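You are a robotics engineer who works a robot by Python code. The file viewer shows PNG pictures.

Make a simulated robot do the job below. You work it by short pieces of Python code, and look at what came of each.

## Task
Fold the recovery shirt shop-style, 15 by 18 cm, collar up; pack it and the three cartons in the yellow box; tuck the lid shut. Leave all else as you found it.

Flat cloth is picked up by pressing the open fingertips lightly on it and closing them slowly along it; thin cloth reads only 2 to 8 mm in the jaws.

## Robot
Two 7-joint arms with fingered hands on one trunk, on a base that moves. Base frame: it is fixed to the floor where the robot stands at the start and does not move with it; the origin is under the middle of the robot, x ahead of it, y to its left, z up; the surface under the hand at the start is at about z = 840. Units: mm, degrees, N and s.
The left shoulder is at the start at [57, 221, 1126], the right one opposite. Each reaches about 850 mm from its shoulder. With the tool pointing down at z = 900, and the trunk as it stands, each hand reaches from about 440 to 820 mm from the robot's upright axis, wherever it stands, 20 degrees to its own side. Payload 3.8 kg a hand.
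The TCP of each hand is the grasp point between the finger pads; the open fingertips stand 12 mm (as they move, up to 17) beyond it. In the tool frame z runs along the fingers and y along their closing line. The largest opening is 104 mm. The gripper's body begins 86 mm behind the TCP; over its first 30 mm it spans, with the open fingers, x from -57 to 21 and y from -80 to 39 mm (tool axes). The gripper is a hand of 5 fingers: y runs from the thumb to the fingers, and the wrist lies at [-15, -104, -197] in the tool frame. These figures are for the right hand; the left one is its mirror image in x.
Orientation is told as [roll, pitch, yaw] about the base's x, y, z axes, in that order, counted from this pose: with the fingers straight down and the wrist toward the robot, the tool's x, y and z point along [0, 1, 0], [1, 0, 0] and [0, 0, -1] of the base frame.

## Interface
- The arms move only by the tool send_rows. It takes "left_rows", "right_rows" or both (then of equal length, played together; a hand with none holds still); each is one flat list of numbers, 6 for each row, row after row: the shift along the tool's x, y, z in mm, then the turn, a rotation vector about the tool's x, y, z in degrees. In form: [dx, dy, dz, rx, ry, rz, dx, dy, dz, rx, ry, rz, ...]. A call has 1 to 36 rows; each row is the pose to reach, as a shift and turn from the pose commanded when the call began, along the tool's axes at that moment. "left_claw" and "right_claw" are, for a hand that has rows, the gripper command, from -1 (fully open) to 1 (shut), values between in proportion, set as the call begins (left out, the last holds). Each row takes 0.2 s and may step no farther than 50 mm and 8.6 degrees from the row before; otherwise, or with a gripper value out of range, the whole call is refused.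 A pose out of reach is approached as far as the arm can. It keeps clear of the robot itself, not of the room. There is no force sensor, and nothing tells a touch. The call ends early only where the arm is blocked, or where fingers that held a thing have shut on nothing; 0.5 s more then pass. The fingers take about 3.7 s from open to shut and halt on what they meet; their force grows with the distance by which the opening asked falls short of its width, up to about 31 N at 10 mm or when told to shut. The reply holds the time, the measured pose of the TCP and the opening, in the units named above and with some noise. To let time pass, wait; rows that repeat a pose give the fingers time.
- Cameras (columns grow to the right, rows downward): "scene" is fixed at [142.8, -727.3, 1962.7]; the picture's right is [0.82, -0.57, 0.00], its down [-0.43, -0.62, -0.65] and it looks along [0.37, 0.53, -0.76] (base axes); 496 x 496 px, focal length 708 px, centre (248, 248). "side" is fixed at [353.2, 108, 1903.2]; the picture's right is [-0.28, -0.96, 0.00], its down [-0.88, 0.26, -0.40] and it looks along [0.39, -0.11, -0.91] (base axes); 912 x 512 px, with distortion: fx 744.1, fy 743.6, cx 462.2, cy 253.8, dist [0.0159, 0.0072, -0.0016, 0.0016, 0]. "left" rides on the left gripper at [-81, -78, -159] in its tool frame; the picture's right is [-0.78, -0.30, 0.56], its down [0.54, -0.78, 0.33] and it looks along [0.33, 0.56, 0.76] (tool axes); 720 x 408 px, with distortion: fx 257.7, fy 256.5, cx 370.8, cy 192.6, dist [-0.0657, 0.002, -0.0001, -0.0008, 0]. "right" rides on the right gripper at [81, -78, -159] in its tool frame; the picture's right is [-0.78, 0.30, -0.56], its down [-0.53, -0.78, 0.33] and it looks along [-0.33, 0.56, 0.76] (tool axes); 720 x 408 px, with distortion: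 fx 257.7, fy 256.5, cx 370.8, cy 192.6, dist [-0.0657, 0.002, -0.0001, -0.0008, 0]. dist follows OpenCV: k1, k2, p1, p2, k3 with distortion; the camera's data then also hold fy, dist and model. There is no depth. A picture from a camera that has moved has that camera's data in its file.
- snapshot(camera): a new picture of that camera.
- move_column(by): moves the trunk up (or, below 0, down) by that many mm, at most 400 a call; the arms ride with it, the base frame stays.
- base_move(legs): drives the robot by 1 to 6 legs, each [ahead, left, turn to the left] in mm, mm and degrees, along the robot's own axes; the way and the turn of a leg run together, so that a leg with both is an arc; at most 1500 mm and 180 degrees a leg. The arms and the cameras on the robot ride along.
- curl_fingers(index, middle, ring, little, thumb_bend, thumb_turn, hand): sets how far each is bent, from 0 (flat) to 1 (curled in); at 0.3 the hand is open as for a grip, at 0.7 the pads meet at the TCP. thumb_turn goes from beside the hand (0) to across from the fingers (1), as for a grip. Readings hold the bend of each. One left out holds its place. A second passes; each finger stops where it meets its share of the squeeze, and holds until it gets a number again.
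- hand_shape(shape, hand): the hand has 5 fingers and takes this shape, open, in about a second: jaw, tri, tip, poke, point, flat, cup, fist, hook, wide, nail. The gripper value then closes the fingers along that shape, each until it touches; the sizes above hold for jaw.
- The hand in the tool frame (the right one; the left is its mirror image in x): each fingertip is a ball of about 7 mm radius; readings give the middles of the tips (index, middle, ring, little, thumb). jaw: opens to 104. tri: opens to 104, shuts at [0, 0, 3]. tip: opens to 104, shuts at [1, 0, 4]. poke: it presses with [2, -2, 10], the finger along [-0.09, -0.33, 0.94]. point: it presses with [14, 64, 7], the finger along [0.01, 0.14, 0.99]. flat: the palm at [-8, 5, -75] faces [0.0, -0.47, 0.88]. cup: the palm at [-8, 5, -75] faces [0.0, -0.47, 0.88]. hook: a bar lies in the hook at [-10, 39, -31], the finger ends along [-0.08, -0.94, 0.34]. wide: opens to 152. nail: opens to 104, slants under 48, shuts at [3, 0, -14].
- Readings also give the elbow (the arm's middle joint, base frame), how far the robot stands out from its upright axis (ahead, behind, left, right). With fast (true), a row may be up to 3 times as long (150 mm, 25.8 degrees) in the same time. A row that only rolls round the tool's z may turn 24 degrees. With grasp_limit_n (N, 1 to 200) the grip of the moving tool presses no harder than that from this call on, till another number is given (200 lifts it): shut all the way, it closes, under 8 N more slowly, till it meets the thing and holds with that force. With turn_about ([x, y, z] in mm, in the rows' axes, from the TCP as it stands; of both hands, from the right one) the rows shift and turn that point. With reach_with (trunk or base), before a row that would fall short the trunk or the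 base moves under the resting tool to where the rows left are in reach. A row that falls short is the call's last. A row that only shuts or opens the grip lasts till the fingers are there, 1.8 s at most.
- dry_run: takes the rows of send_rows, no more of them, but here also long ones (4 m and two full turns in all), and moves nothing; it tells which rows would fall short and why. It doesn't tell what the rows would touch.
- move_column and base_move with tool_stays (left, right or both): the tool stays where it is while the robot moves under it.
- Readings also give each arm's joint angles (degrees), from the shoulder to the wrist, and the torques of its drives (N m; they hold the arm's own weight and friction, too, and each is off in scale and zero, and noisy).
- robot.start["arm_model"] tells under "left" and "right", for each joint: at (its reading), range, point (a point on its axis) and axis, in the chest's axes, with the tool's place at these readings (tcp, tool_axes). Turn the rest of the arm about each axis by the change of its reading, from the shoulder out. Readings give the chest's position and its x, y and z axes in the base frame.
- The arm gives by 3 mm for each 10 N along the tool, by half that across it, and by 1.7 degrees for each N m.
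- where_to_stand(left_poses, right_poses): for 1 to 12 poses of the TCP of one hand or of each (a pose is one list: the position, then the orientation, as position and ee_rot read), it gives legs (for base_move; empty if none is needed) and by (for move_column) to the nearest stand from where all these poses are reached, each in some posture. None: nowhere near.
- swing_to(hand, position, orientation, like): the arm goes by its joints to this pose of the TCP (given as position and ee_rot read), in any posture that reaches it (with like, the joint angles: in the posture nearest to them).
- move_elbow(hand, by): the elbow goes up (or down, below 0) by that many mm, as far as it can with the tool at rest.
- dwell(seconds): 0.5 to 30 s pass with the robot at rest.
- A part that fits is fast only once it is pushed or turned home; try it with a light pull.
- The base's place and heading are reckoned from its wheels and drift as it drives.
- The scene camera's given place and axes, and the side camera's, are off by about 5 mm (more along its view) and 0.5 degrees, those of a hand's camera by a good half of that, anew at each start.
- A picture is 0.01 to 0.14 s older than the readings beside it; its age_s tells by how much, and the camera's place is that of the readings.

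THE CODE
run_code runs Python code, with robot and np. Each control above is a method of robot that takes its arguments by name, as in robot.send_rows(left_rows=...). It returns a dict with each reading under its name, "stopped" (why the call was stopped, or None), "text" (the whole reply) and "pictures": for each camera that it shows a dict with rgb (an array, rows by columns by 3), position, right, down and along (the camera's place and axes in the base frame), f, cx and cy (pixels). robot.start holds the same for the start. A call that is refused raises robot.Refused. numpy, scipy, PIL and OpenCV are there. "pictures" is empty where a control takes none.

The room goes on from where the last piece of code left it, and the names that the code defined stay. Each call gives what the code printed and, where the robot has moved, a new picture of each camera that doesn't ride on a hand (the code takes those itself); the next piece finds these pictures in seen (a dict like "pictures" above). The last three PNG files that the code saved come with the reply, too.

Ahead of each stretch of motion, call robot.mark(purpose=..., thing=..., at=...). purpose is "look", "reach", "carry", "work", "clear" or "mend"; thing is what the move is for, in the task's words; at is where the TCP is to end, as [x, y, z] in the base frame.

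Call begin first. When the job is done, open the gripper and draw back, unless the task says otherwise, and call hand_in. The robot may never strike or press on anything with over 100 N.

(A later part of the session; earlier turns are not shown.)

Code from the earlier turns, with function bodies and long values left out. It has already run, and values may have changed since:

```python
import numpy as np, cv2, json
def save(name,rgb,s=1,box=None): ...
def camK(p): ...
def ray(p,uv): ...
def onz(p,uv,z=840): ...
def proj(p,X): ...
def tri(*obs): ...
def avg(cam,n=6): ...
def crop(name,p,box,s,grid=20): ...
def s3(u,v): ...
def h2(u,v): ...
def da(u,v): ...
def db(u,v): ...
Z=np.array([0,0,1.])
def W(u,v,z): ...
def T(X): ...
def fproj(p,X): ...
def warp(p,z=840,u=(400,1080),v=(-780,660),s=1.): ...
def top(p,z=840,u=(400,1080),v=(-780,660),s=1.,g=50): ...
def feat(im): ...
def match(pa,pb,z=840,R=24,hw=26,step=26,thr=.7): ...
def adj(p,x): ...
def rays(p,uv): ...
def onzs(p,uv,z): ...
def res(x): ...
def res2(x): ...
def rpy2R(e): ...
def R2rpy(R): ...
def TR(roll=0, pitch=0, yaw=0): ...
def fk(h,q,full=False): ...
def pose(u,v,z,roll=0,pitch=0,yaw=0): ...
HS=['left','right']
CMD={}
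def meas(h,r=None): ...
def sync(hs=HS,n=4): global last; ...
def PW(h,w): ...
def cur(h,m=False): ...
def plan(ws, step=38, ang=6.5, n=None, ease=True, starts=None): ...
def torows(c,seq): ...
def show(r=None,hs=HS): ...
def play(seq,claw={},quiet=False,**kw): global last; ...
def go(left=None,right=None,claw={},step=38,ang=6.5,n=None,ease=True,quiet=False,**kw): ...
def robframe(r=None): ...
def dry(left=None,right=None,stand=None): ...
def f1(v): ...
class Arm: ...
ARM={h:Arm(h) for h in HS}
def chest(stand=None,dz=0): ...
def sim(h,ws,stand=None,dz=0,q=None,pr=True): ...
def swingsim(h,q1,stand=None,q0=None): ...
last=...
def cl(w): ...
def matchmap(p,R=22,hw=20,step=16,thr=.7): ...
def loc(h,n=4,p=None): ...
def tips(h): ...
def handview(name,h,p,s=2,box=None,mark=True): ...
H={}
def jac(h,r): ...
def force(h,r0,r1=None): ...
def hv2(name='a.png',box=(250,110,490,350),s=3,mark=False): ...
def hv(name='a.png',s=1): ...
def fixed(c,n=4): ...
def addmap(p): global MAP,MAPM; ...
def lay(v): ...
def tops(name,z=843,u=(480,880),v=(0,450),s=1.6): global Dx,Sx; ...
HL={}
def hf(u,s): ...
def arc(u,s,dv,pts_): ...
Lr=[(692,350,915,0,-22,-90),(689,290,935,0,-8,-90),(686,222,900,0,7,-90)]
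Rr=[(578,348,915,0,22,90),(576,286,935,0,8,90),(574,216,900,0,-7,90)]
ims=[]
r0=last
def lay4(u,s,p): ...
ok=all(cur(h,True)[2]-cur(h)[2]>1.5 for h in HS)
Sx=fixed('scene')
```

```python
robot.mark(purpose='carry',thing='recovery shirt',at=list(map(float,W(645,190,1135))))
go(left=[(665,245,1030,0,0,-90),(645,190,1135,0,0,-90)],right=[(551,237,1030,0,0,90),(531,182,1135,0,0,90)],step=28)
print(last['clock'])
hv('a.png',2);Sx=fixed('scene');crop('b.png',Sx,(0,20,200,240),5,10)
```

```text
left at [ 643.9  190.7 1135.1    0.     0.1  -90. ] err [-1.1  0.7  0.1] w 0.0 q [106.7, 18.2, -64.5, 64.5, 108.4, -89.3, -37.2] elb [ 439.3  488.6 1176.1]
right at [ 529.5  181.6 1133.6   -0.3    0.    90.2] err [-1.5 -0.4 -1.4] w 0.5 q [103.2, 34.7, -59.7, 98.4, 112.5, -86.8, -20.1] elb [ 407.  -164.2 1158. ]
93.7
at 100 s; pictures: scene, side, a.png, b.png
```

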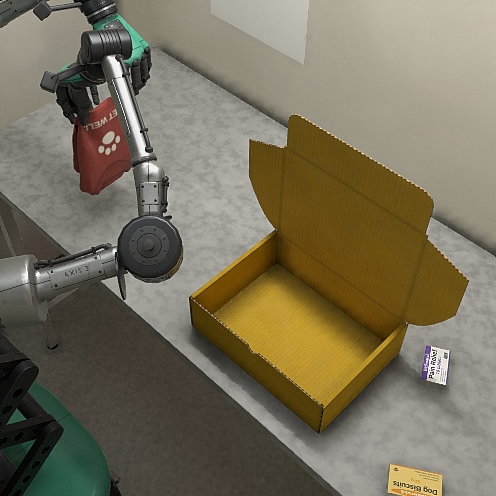

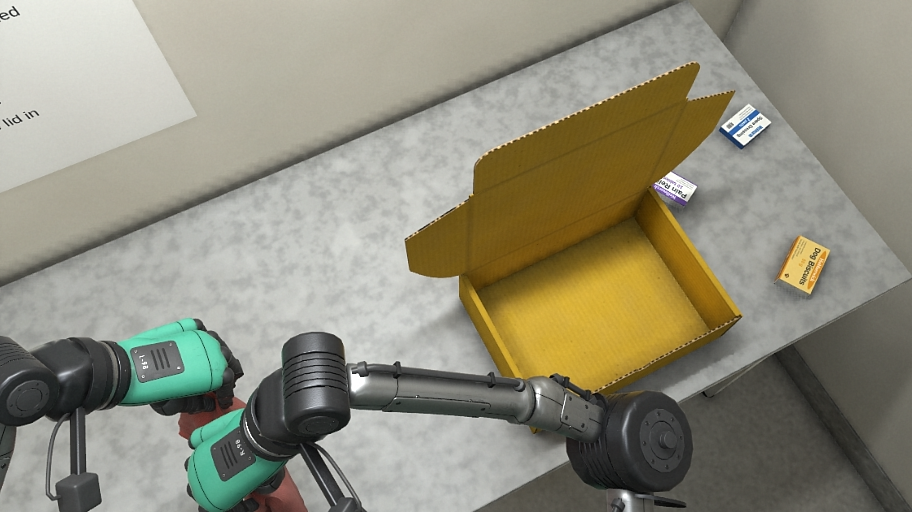

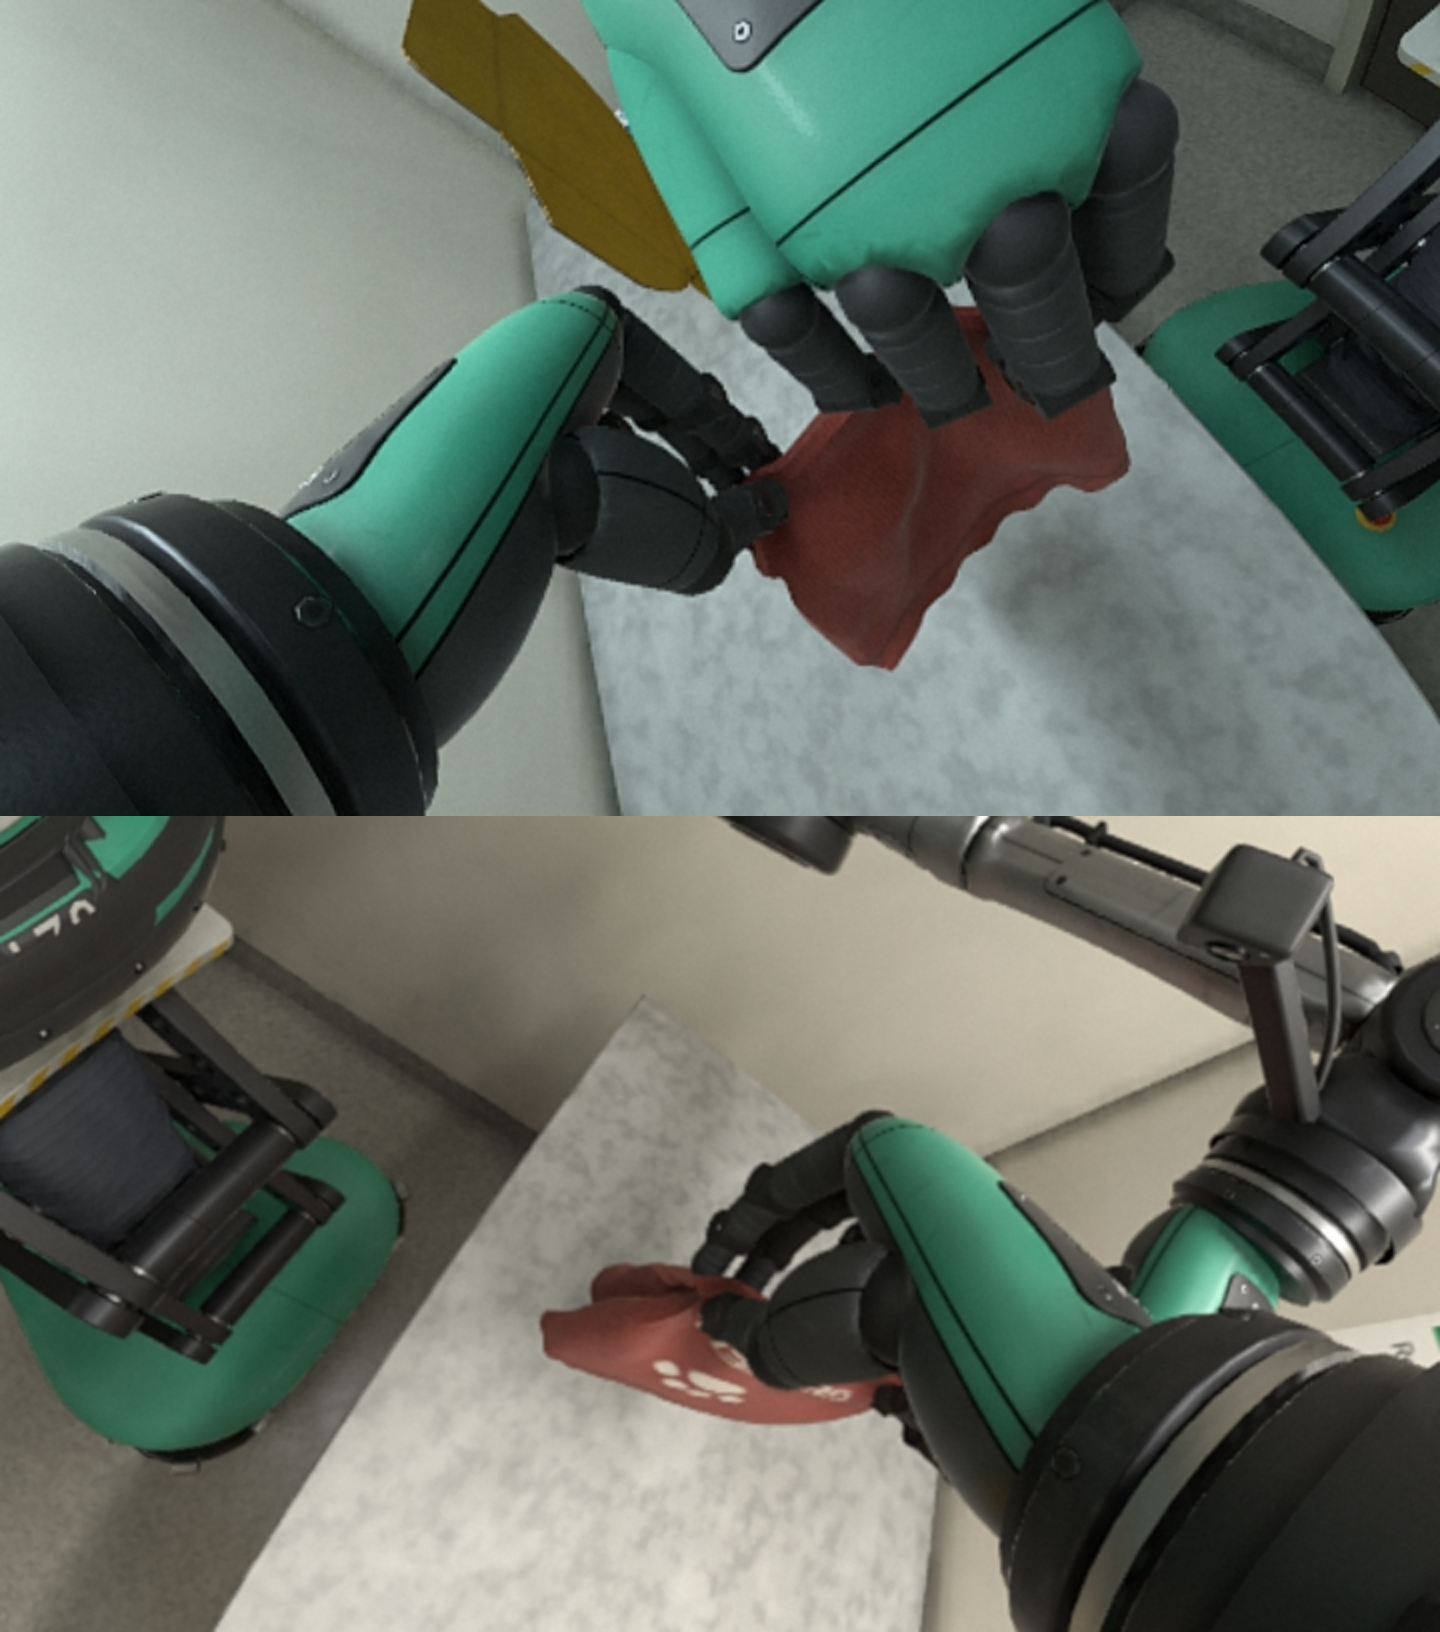

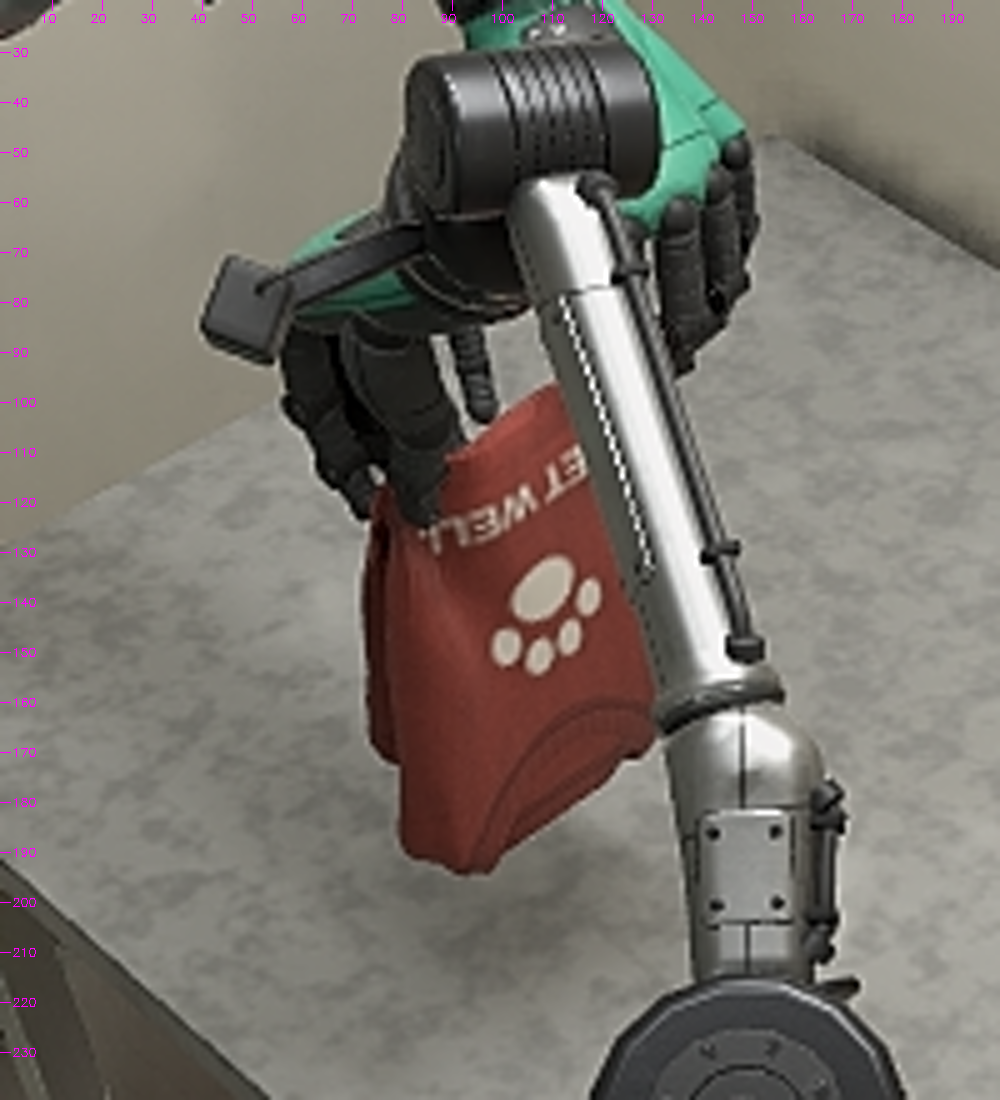

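```python
def hcorr(h,p):
    x={'left':np.r_[W(-3,-4.5,1.8),W(.4,.2,-.88)],'right':np.r_[W(1.3,1.3,1.5),W(-.1,-.55,-.2)]}[h];return adj(p,x)
Xb,e=tri((Sx,(95,194)),(hcorr('right',H['right']),h2(545,530)));print(T(Xb),e)
print(last['right_fingertips'],last['right_bend'])
if Xb[2]>945:
    robot.mark(purpose='carry',thing='recovery shirt',at=list(map(float,W(642,-335,1135))))
    last=robot.base_move(legs=[[0,-525,0]]);print(last['text'])
    for h in HS: CMD[h]=meas(h)
    print('stand',T(robframe()[0]));show()
    hv('a.png',2)
```

```text
[516.6 174.5 956.3] [3.5, 3.5]
[[10.1, 10.2, 2.7], [-9.6, 12.4, 5.3], [-27.9, 6.3, 1.2], [-42.8, 6.2, -11.9], [-2.8, -5.9, 1.3]] [0.68, 0.65, 0.7, 0.71, 0.72, 1.0]
clock: 102.7
left_position: [693.5, -206.7, 1129.7]
left_ee_rot: [0.0, 0.2, -79.5]
left_grip_width: 0.0
left_shape: jaw
left_bend: [0.66, 0.7, 0.72, 0.72, 0.67, 1.0]
left_fingertips: [[-6.8, 5.5, 5.0], [10.3, 2.7, 6.1], [28.1, -0.5, 0.4], [42.3, 2.7, -11.9], [-3.0, -9.0, 1.7]]
left_joint angles: [106.8, 18.1, -64.5, 64.4, 108.4, -89.4, -37.3]
left_joint torques: [16.15, 1.06, 6.84, 0.4, 0.32, 0.61, -0.02]
left_elbow: [436.1, 49.2, 1176.0]
right_position: [581.3, -236.5, 1135.2]
right_ee_rot: [-0.3, -0.1, 100.7]
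right_grip_width: 0.5
right_shape: jaw
right_bend: [0.68, 0.65, 0.7, 0.71, 0.72, 1.0]
right_fingertips: [[10.1, 10.2, 2.7], [-9.6, 12.4, 5.3], [-27.9, 6.3, 1.2], [-42.8, 6.2, -11.9], [-2.8, -5.9, 1.3]]
right_joint angles: [103.2, 34.7, -59.8, 98.4, 112.5, -86.7, -20.0]
right_joint torques: [13.3, -1.24, 7.01, -0.45, 0.37, 0.75, -0.01]
right_elbow: [523.9, -599.0, 1158.0]
trunk travel left (down, up): [-207.0, 250.0]
robot x, y, heading: [151.9, -293.3, 10.5]
stands out: [610.0, 380.0, 360.0, 450.0]
chest position: [171.5, -292.4, 1133.1]
chest axes: [[0.9708, 0.1754, -0.1638], [-0.1774, 0.9841, 0.0021], [0.1616, 0.027, 0.9865]]
stand [  96.5 -315.9    0. ]
left at [ 643.3 -330.  1135.7    0.     0.2  -89.9] err [0. 0. 0.] w 0.0 q [106.8, 18.1, -64.5, 64.4, 108.4, -89.4, -37.3] elb [ 437.8  -30.3 1176. ]
right at [ 529.1 -339.6 1133.2   -0.3   -0.1   90.3] err [0. 0. 0.] w 0.5 q [103.2, 34.7, -59.8, 98.4, 112.5, -86.7, -20.0] elb [ 407.2 -683.7 1158. ]
at 105 s; pictures: scene, side, a.png
```

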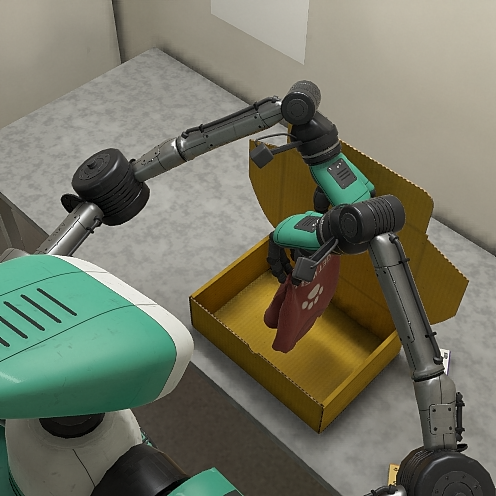

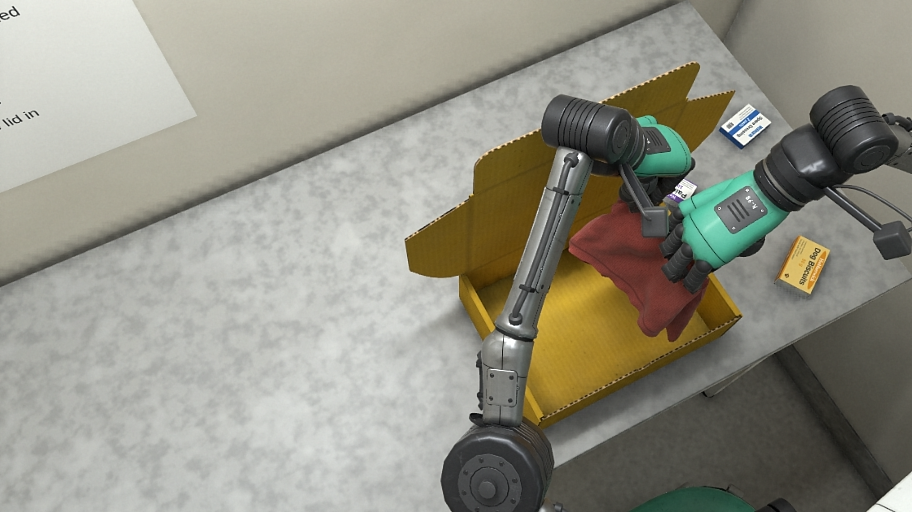

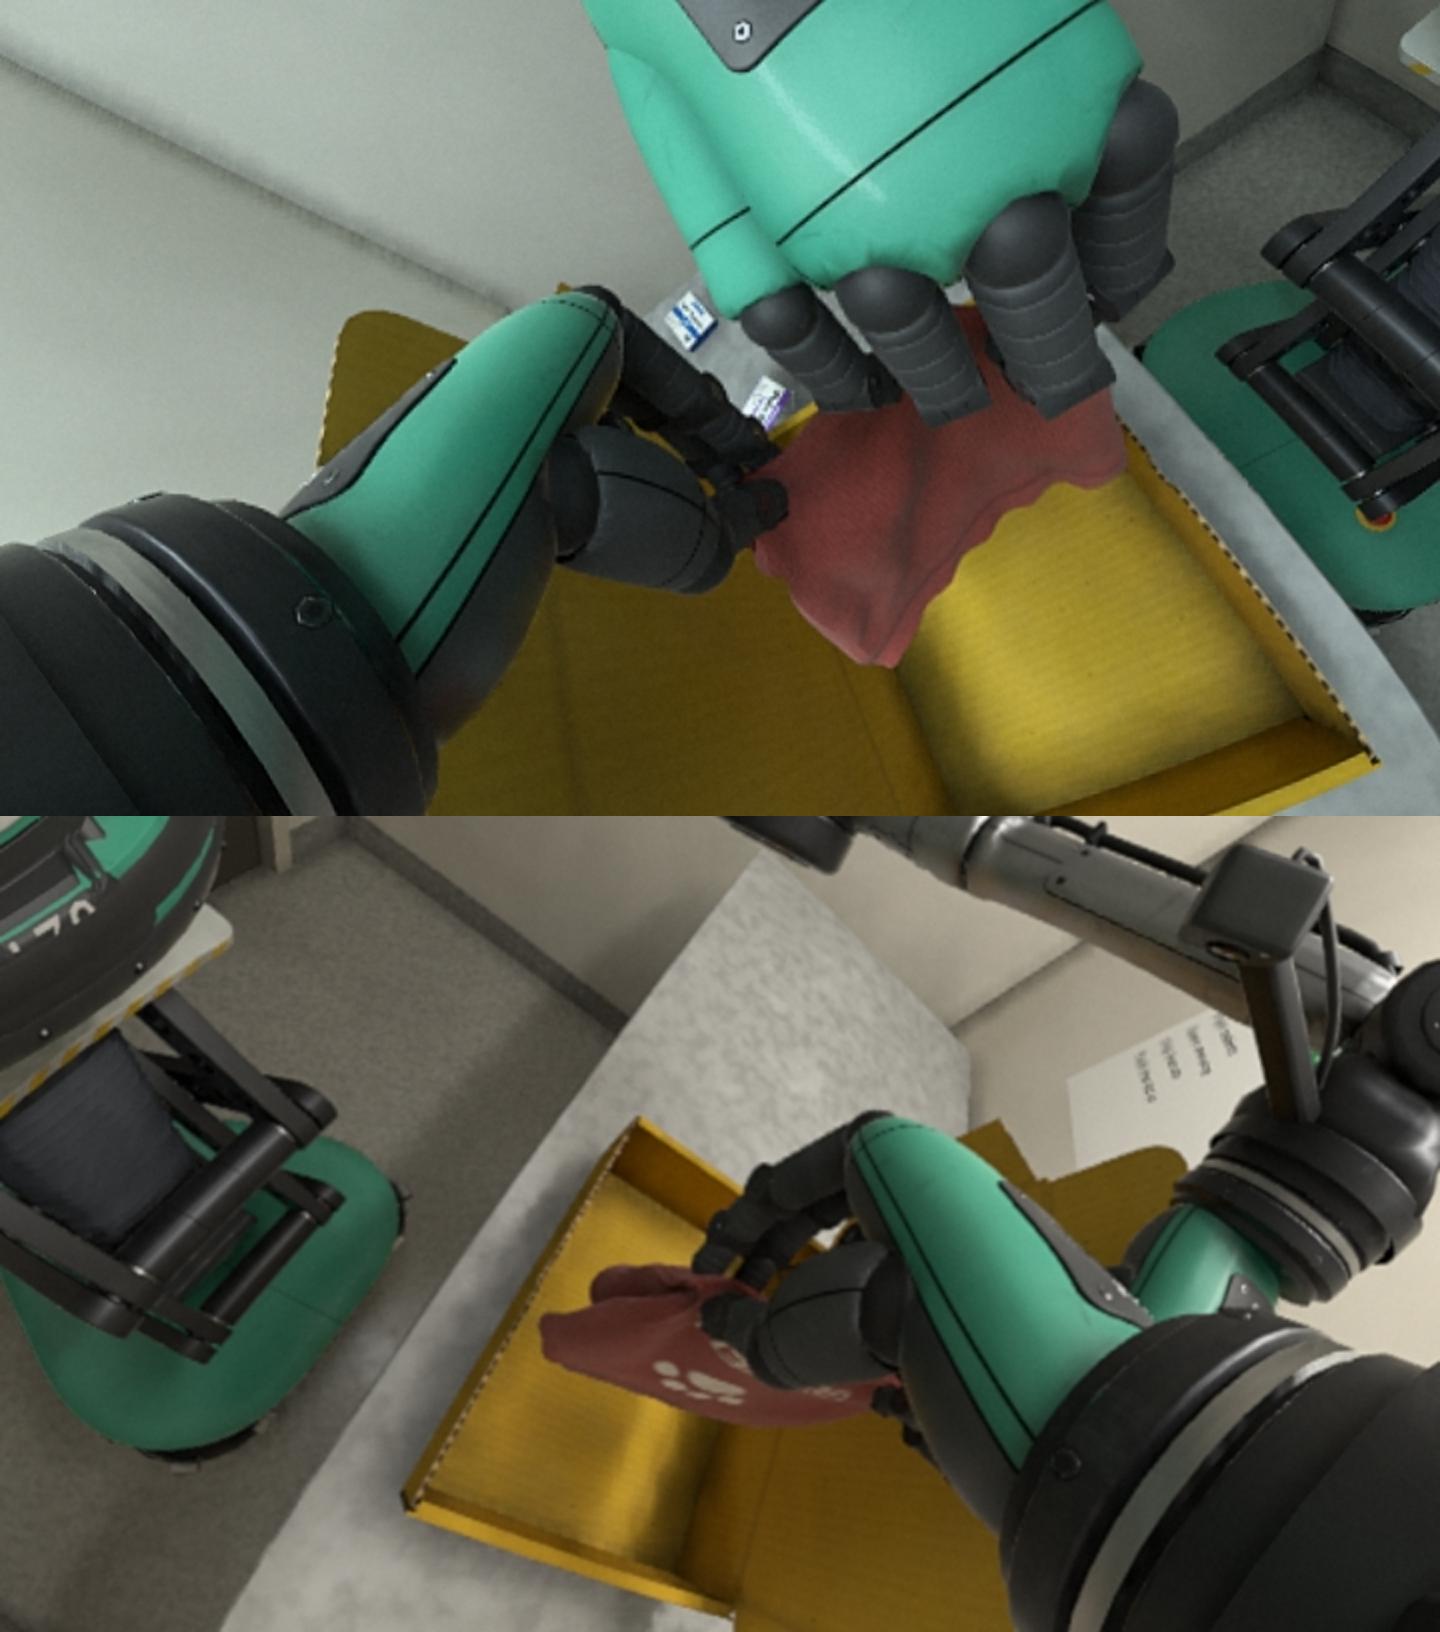

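```python
Rq=hcorr('right',H['right']);Lq=hcorr('left',H['left'])
for n_,q,uv in [('FL',Rq,h2(640,301)),('FR',Rq,h2(404,690)),('BR',Rq,h2(733,800)),('FL L',Lq,h2(1379,763))]: print(n_,T(onz(q,uv,935.5)))
Dx=fixed('side',3);Sx=fixed('scene',3)
crop('a.png',Sx,(240,210,380,380),7,10);crop('b.png',Dx,(550,170,740,360),6,10)
```

```text
FL [ 493.9 -136.3  935.5]
FR [ 489.  -448.8  935.5]
BR [ 721.4 -449.2  935.5]
FL L [ 493.4 -136.8  935.5]
at 105 s; pictures: a.png, b.png
```

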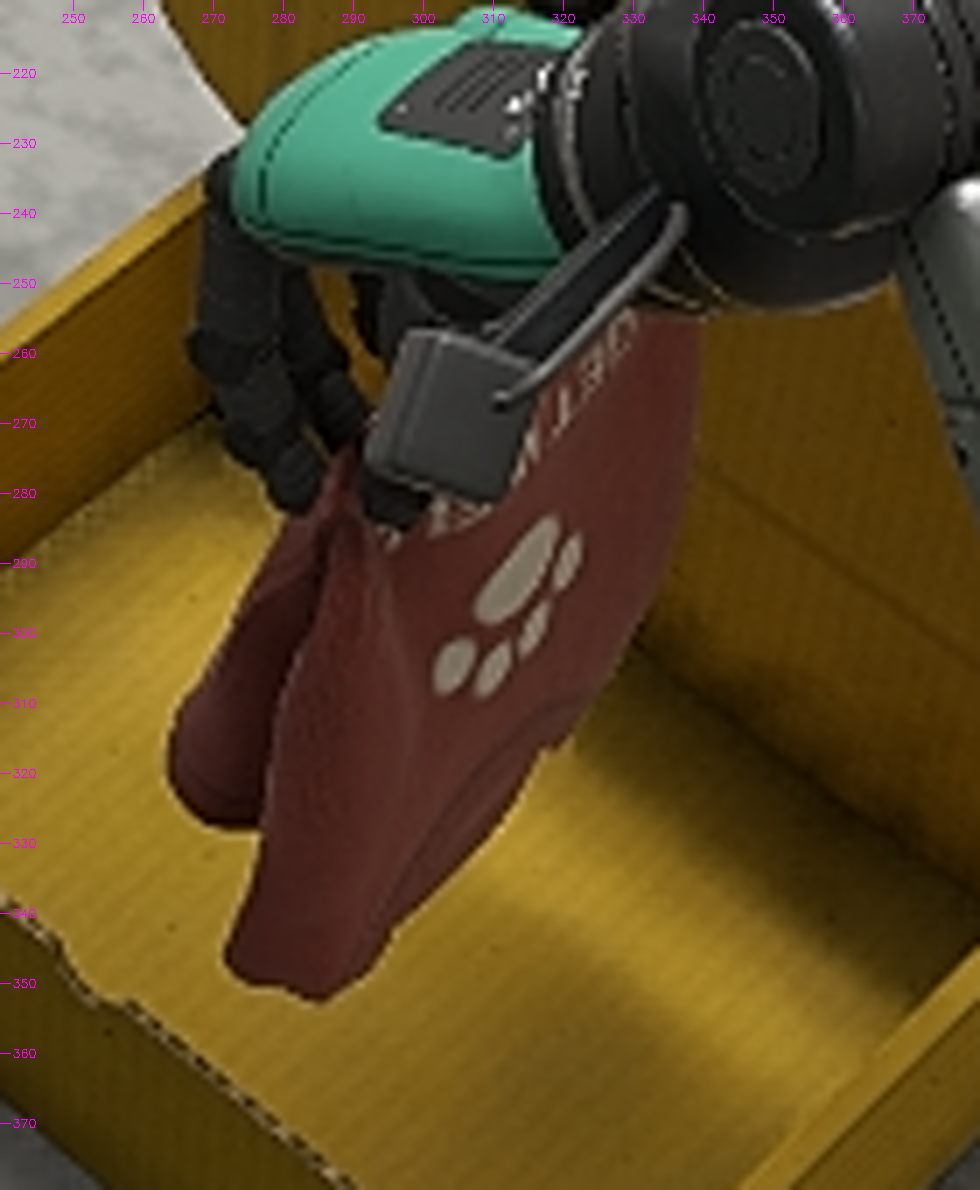

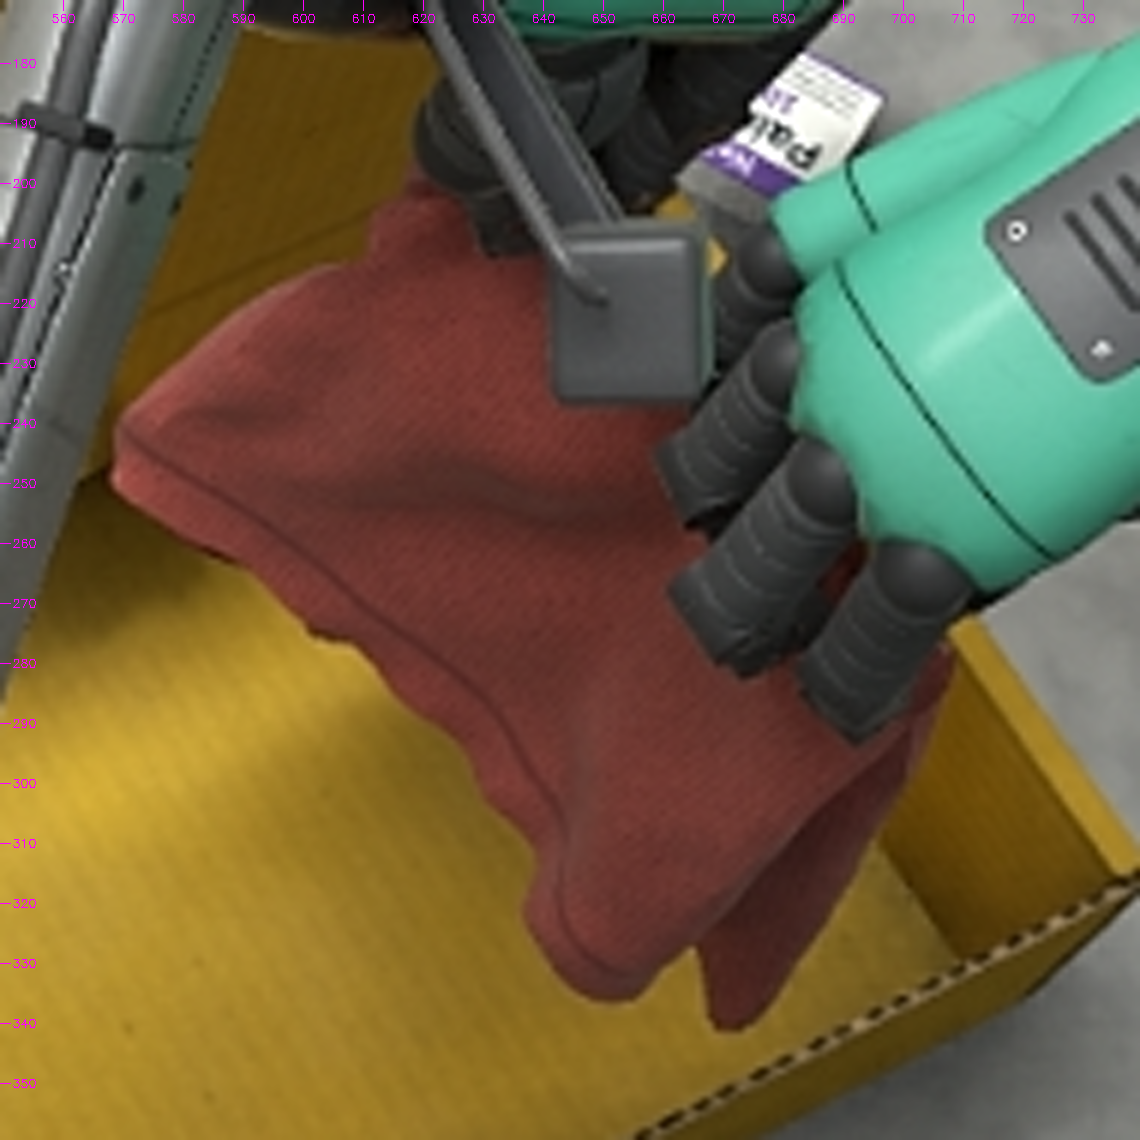

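```python
for n_,o in [('sh near',[(Sx,(272.5,348)),(Dx,(671,340)),(Rq,h2(543,503))]),('collar near',[(Sx,(285.5,352)),(Rq,h2(548,538))]),('hem near',[(Sx,(267,324)),(Dx,(650,335)),(Rq,h2(594,470)),(Lq,h2(1128,466))]),('hem far',[(Dx,(568.5,249)),(Lq,h2(893,669))]),('hem near2',[(Dx,(637,321)),(Lq,h2(1085,491))])]:
    X,e=tri(*o);print(n_,T(X),e)
for h in HS: print(h,T(tips(h)))
```

```text
sh near [ 500.3 -331.3  968.8] [1.3, 0.4, 1.0]
collar near [ 517.2 -345.   951.9] [0.4, 0.4]
hem near [ 515.5 -301.5  988.7] [1.5, 1.9, 3.0, 4.1]
hem far [ 654.7 -258.1 1026.9] [0.9, 0.9]
hem near2 [ 538.  -296.2  993.9] [0.7, 0.7]
left [[ 638.  -334.  1124.7]
 [ 655.1 -331.2 1123.6]
 [ 672.9 -327.9 1129.3]
 [ 687.1 -331.2 1141.6]
 [ 641.8 -319.5 1128. ]]
right [[ 518.9 -327.4 1132.5]
 [ 538.6 -325.1 1130. ]
 [ 556.9 -331.1 1134.2]
 [ 571.8 -331.1 1147.3]
 [ 531.9 -343.4 1133.9]]
at 105 s; pictures: none, as the robot has not moved
```

```python
def two(pts_,ul=651,ur=538):
    return [(ul,v+5,z,0,-pl,-90) for v,z,pl,pr in pts_],[(ur,v-4,z,0,pr,90) for v,z,pl,pr in pts_]
B1=[(-450,1130,18,8),(-515,1075,25,14)]
B2=[(-505,1025,25,16),(-475,1000,25,18),(-430,982,24,20),(-375,950,20,20),(-320,905,16,18),(-262,882,12,14)]
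Lw,Rw=two(B1+B2);sim('left',Lw);sim('right',Rw);print(dry(Lw,Rw)[:300])
c,v=ray(Sx,(318,316));c=T(c);v=T(v)
for u in (605,620): print(c+v*(u-c[0])/v[0])
```

```text
[ 651 -445 1130    0  -18  -90] e0 m28(j2) [ 94   5 -49  61  98 -78 -37] elb [ 449  -94 1121] wr [ 667 -283 1279]
[ 651 -510 1075    0  -25  -90] e0 m22(j2) [ 86  -1 -49  60  95 -67 -42] elb [ 444 -124 1078] wr [ 667 -330 1204]
[ 651 -500 1025    0  -25  -90] e0 m25(j2) [ 79   2 -49  63  93 -66 -44] elb [ 437 -112 1044] wr [ 667 -320 1154]
[ 651 -470 1000    0  -25  -90] e0 m29(j2) [ 74   6 -47  68  92 -67 -46] elb [ 429  -91 1021] wr [ 667 -290 1129]
[ 651 -425  982    0  -24  -90] e0 m34(j2) [ 70  11 -45  73  92 -70 -48] elb [ 420  -61 1004] wr [ 667 -248 1114]
[ 651 -370  950    0  -20  -90] e0 m41(j2) [ 67  18 -44  77  93 -73 -50] elb [407 -28 993] wr [ 667 -203 1094]
[ 651 -315  905    0  -16  -90] e0 m40(j6) [ 63  24 -44  78  93 -75 -55] elb [391   2 982] wr [ 667 -159 1060]
[ 651 -257  882    0  -12  -90] e0 m37(j6) [ 62  30 -44  78  95 -78 -59] elb [378  31 985] wr [ 667 -112 1047]
[ 538 -454 1130    0    8   90] e0 m19(j6) [109  48 -66  98 118 -96 -31] elb [ 365 -739 1173] wr [ 553 -528 1342]
[ 538 -519 1075    0   14   90] e0 m19(j6) [106  58 -70 103 115 -96 -38] elb [ 331 -772 1157] wr [ 553 -571 1294]
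[ 538 -509 1025    0   16   90] e0 m23(j6) [100  58 -70 107 109 -92 -37] elb [ 333 -772 1136] wr [ 553 -553 1245]
[ 538 -479 1000    0   18   90] e0 m25(j6) [ 98  53 -72 109 105 -90 -33] elb [ 351 -758 1130] wr [ 553 -515 1222]
[ 538 -434  982    0   20   90] e0 m27(j6) [ 98  46 -76 108 101 -88 -27] elb [ 378 -730 1129] wr [ 553 -463 1205]
[ 538 -379  950    0   20   90] e0 m30(j6) [ 95  37 -77 106  96 -85 -22] elb [ 403 -695 1113] wr [ 553 -408 1173]
[ 538 -324  905    0   18   90] e0 m34(j6) [ 88  29 -77 102  88 -81 -19] elb [ 419 -657 1080] wr [ 553 -360 1127]
[ 538 -266  882    0   14   90] e0 m37(j6) [ 83  21 -76  97  82 -78 -18] elb [ 427 -618 1053] wr [ 553 -318 1101]
every row is in reach
left fingertips at the last pose, as now bent (base frame): [[683.0, -140.0, 872.0], [698.0, -135.0, 871.0], [715.0, -127.0, 876.0], [730.0, -124.0, 888.0], [683.0, -125.0, 872.0]]
right fingertips at the last pose, as now bent (base frame): [[565.0, -154.0, 879.0], [584.0, -14
[ 605.  -339.3  961.6]
[ 620.  -329.2  936.3]
at 105 s; pictures: scene, side
```

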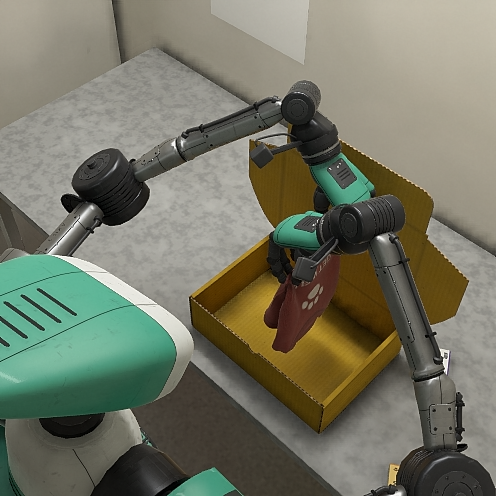

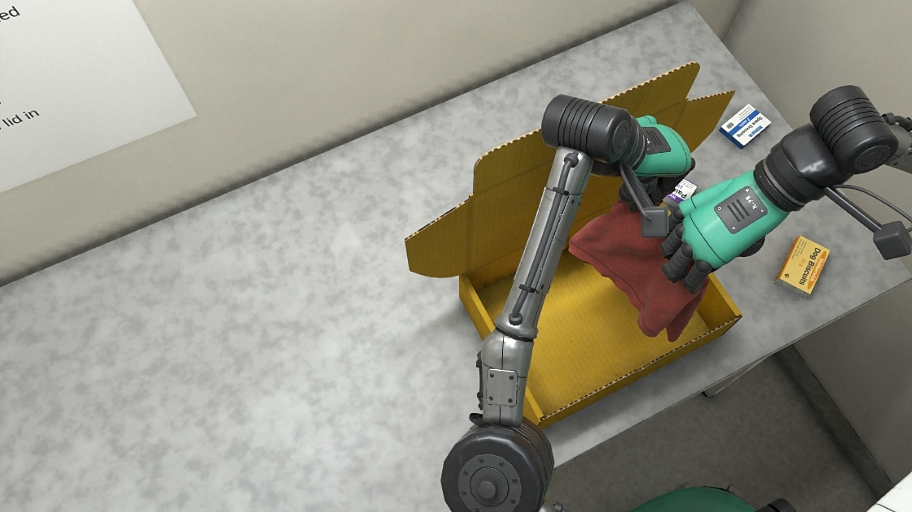

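```python
c,Cx=chest();p,R,ps,ax=ARM['left'].fk(np.array(last['left_joint angles']))
wr=Cx@ps[5]+c;a6=Cx@ax[5];print(T(wr),np.round(T(a6),2).tolist())
im=cv2.resize(np.ascontiguousarray(Dx['rgb'][60:260,510:730]),None,fx=5,fy=5,interpolation=cv2.INTER_CUBIC)
im2=cv2.resize(np.ascontiguousarray(Sx['rgb'][50:250,230:400]),None,fx=5,fy=5,interpolation=cv2.INTER_CUBIC)
e1=np.cross(a6,Z);e1/=np.linalg.norm(e1);e2=np.cross(a6,e1)
for s_ in (-45,0,45):
    ring=np.array([wr+a6*s_+33*(np.cos(t)*e1+np.sin(t)*e2) for t in np.linspace(0,6.3,40)]);print(s_,T(ring)[:,0].max())
    cv2.polylines(im,[((fproj(Dx,ring)-[510,60]+.5)*5).astype(np.int32)],False,(255,255,0),1)
    cv2.polylines(im2,[((fproj(Sx,ring)-[230,50]+.5)*5).astype(np.int32)],False,(255,255,0),1)
save('a.png',np.hstack([im,im2]))
```

```text
[ 659.  -224.7 1327.8] [-0.8, -0.49, 0.36]
-45 714.7997438840043
0 679.0096653409294
45 643.2195867978546
at 105 s; pictures: a.png
```

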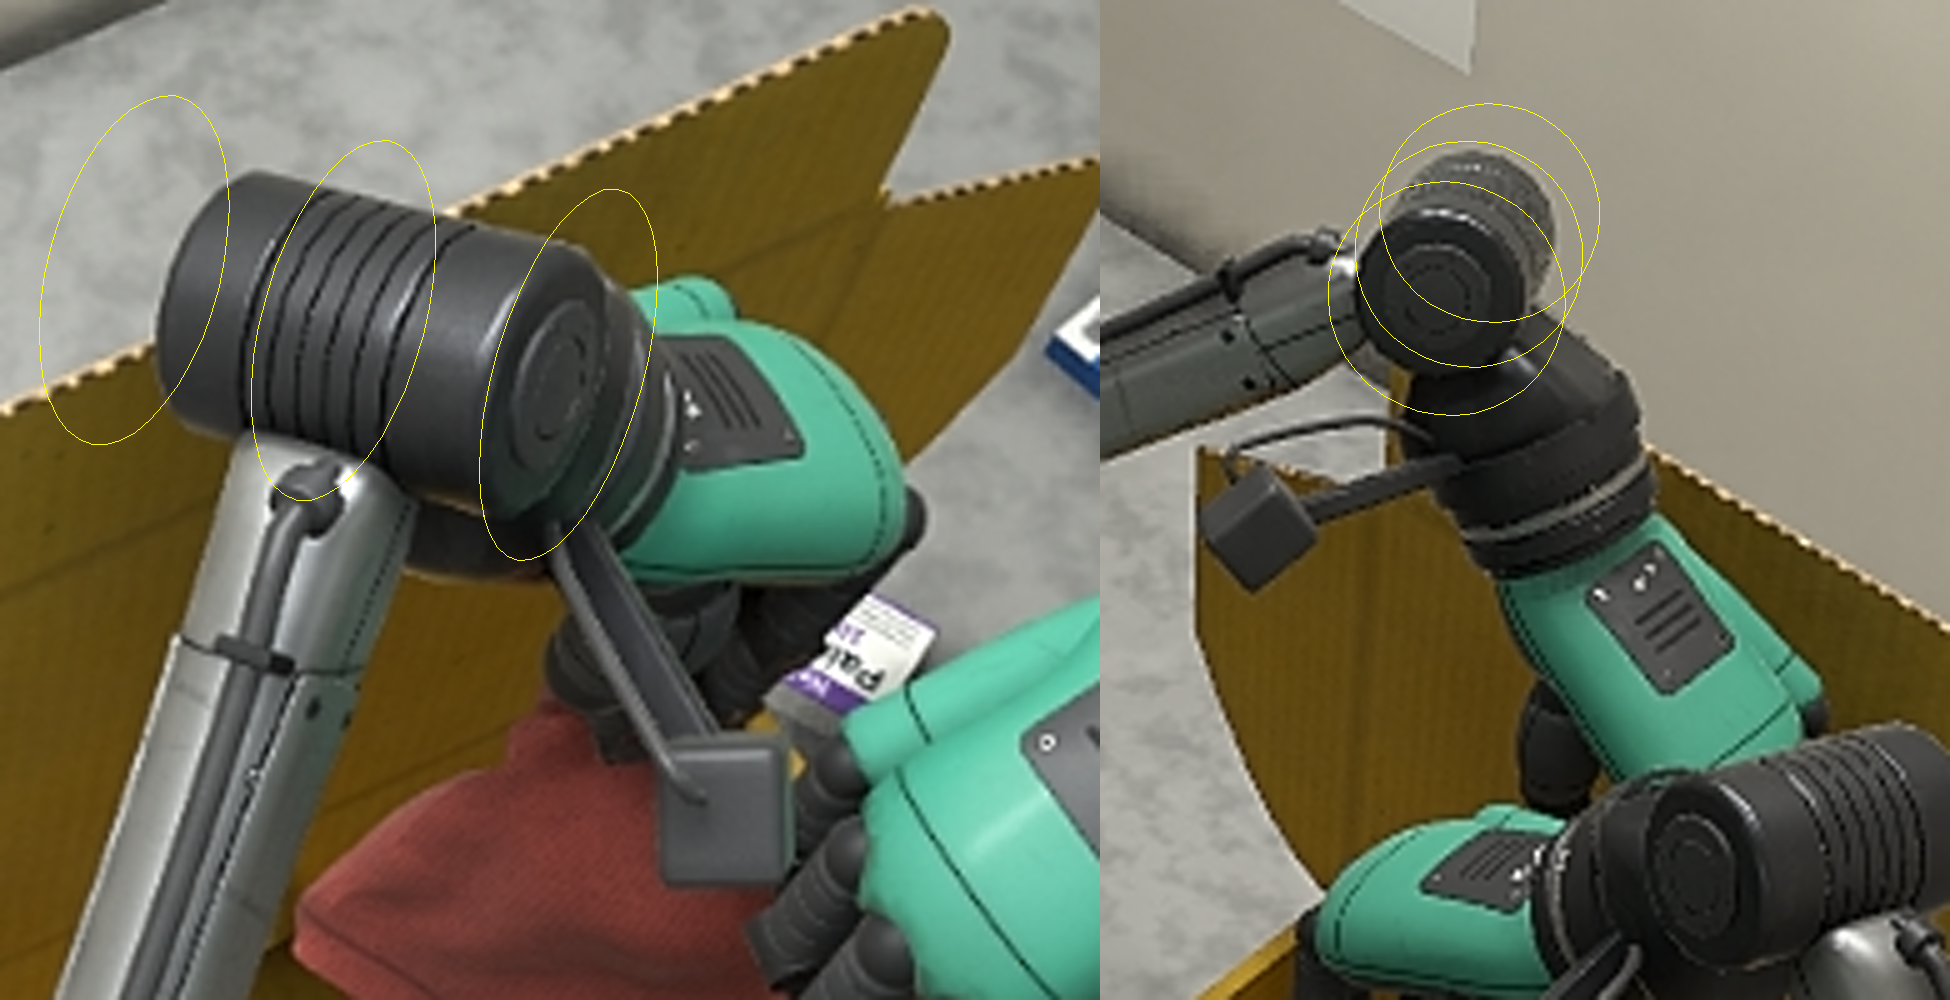

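```python
robot.mark(purpose='carry',thing='recovery shirt',at=list(map(float,W(648,-515,1050))))
Lw,Rw=two([(-440,1133,16,8),(-505,1110,23,12),(-520,1050,25,15)],650,537)
go(left=Lw,right=Rw,step=26)
print(last['clock'])
hv('a.png',2)
```

```text
left at [ 650.  -512.7 1050.5    0.   -24.9  -90. ] err [0.  2.3 0.5] w 0.0 q [89.3, 3.2, -61.8, 60.3, 106.7, -59.6, -44.0] elb [ 446.3 -105.3 1090.1]
right at [ 536.8 -522.7 1050.7    0.2   15.    89.9] err [-0.2  1.3  0.7] w 0.3 q [95.2, 57.6, -60.9, 105.3, 109.5, -98.3, -37.5] elb [ 332.3 -770.5 1128.9]
108.1
at 109 s; pictures: scene, side, a.png
```

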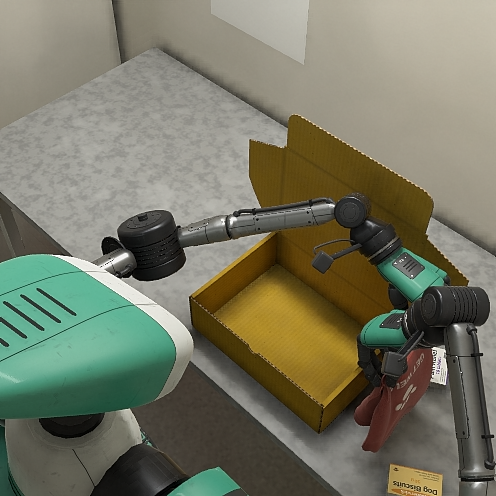

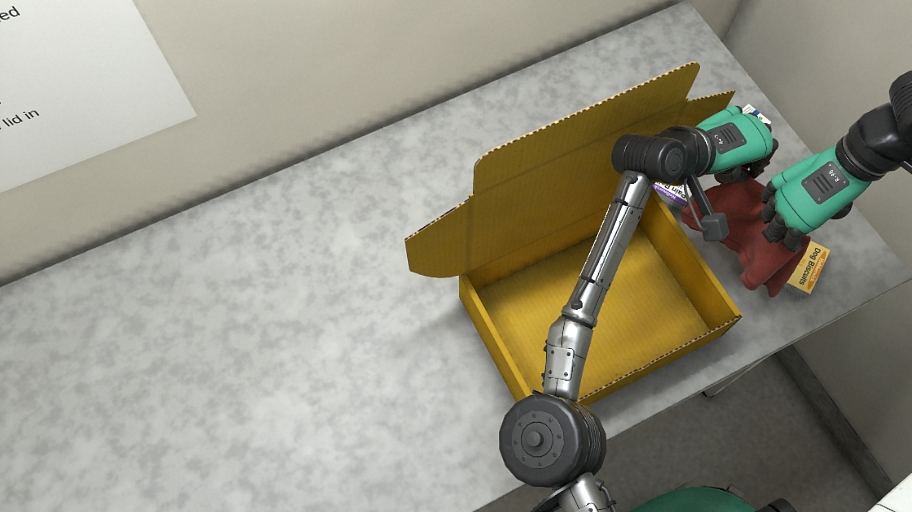

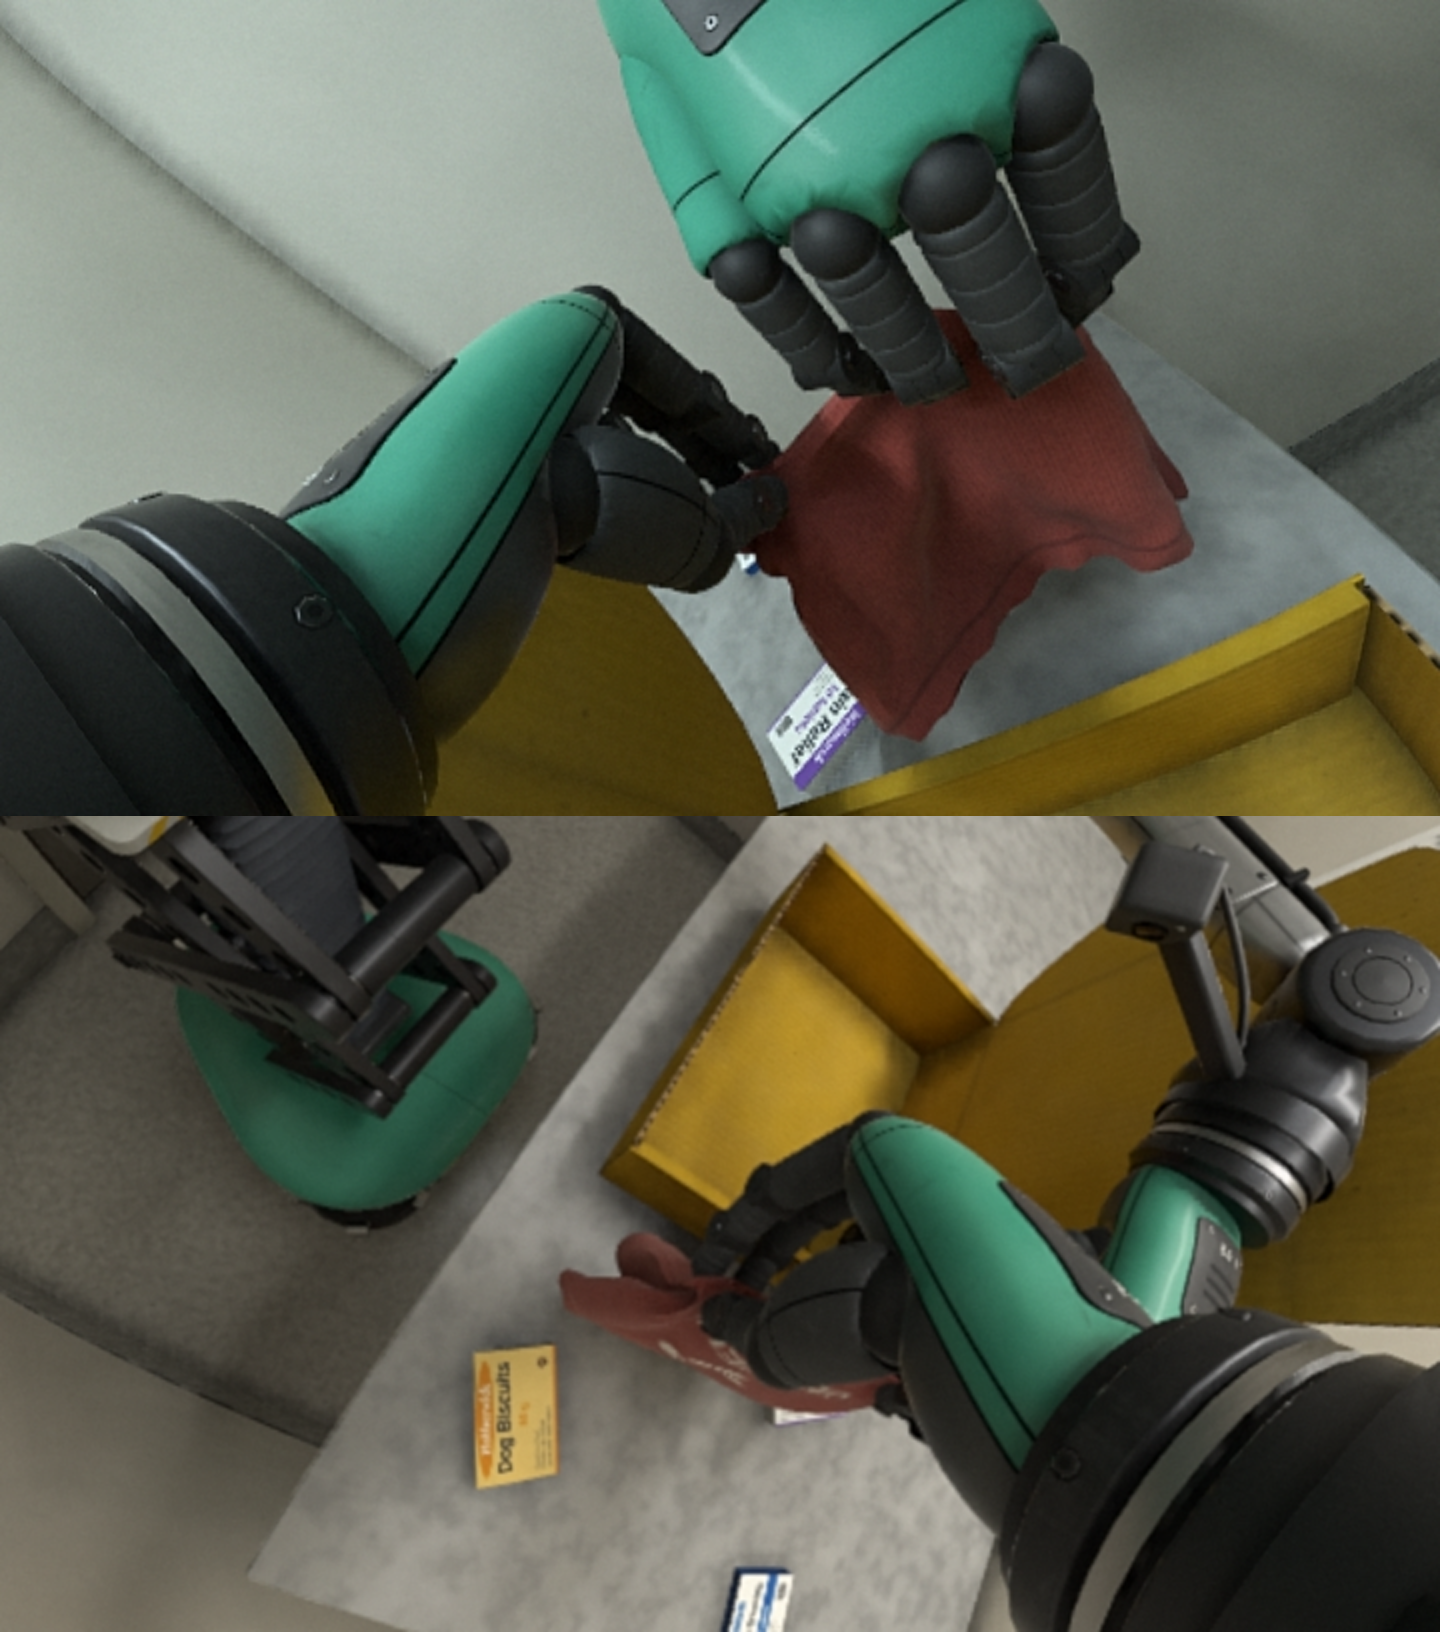

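```python
Rcart=H['right'];Lcart=H['left']
robot.mark(purpose='carry',thing='recovery shirt',at=list(map(float,W(648,-350,930))))
Lw,Rw=two([(-514,1027,25,16),(-478,1003,25,18),(-425,982,24,20),(-350,932,19,20)],650,537)
go(left=Lw,right=Rw,step=20)
print(last['clock'])
hv('a.png',2)
Dx=fixed('side',2);Sx=fixed('scene',2)
save('b.png',np.hstack([cv2.resize(np.ascontiguousarray(Sx['rgb'][240:440,240:440]),None,fx=4,fy=4,interpolation=2),cv2.resize(np.ascontiguousarray(Dx['rgb'][170:370,580:780]),None,fx=4,fy=4,interpolation=2)]))
```

```text
left at [ 650.2 -342.9  932.    -0.2  -19.3  -89.8] err [0.2 2.1 0. ] w 0.0 q [74.6, 28.1, -60.4, 78.0, 108.2, -64.0, -54.0] elb [ 407.2   18.7 1026.9]
right at [ 536.9 -352.3  933.     0.1   20.    89.8] err [-0.1  1.7  1. ] w 0.3 q [90.6, 33.0, -75.2, 104.3, 91.1, -85.4, -19.8] elb [ 412.4 -672.4 1094. ]
112.0
at 113 s; pictures: scene, side, a.png, b.png
```

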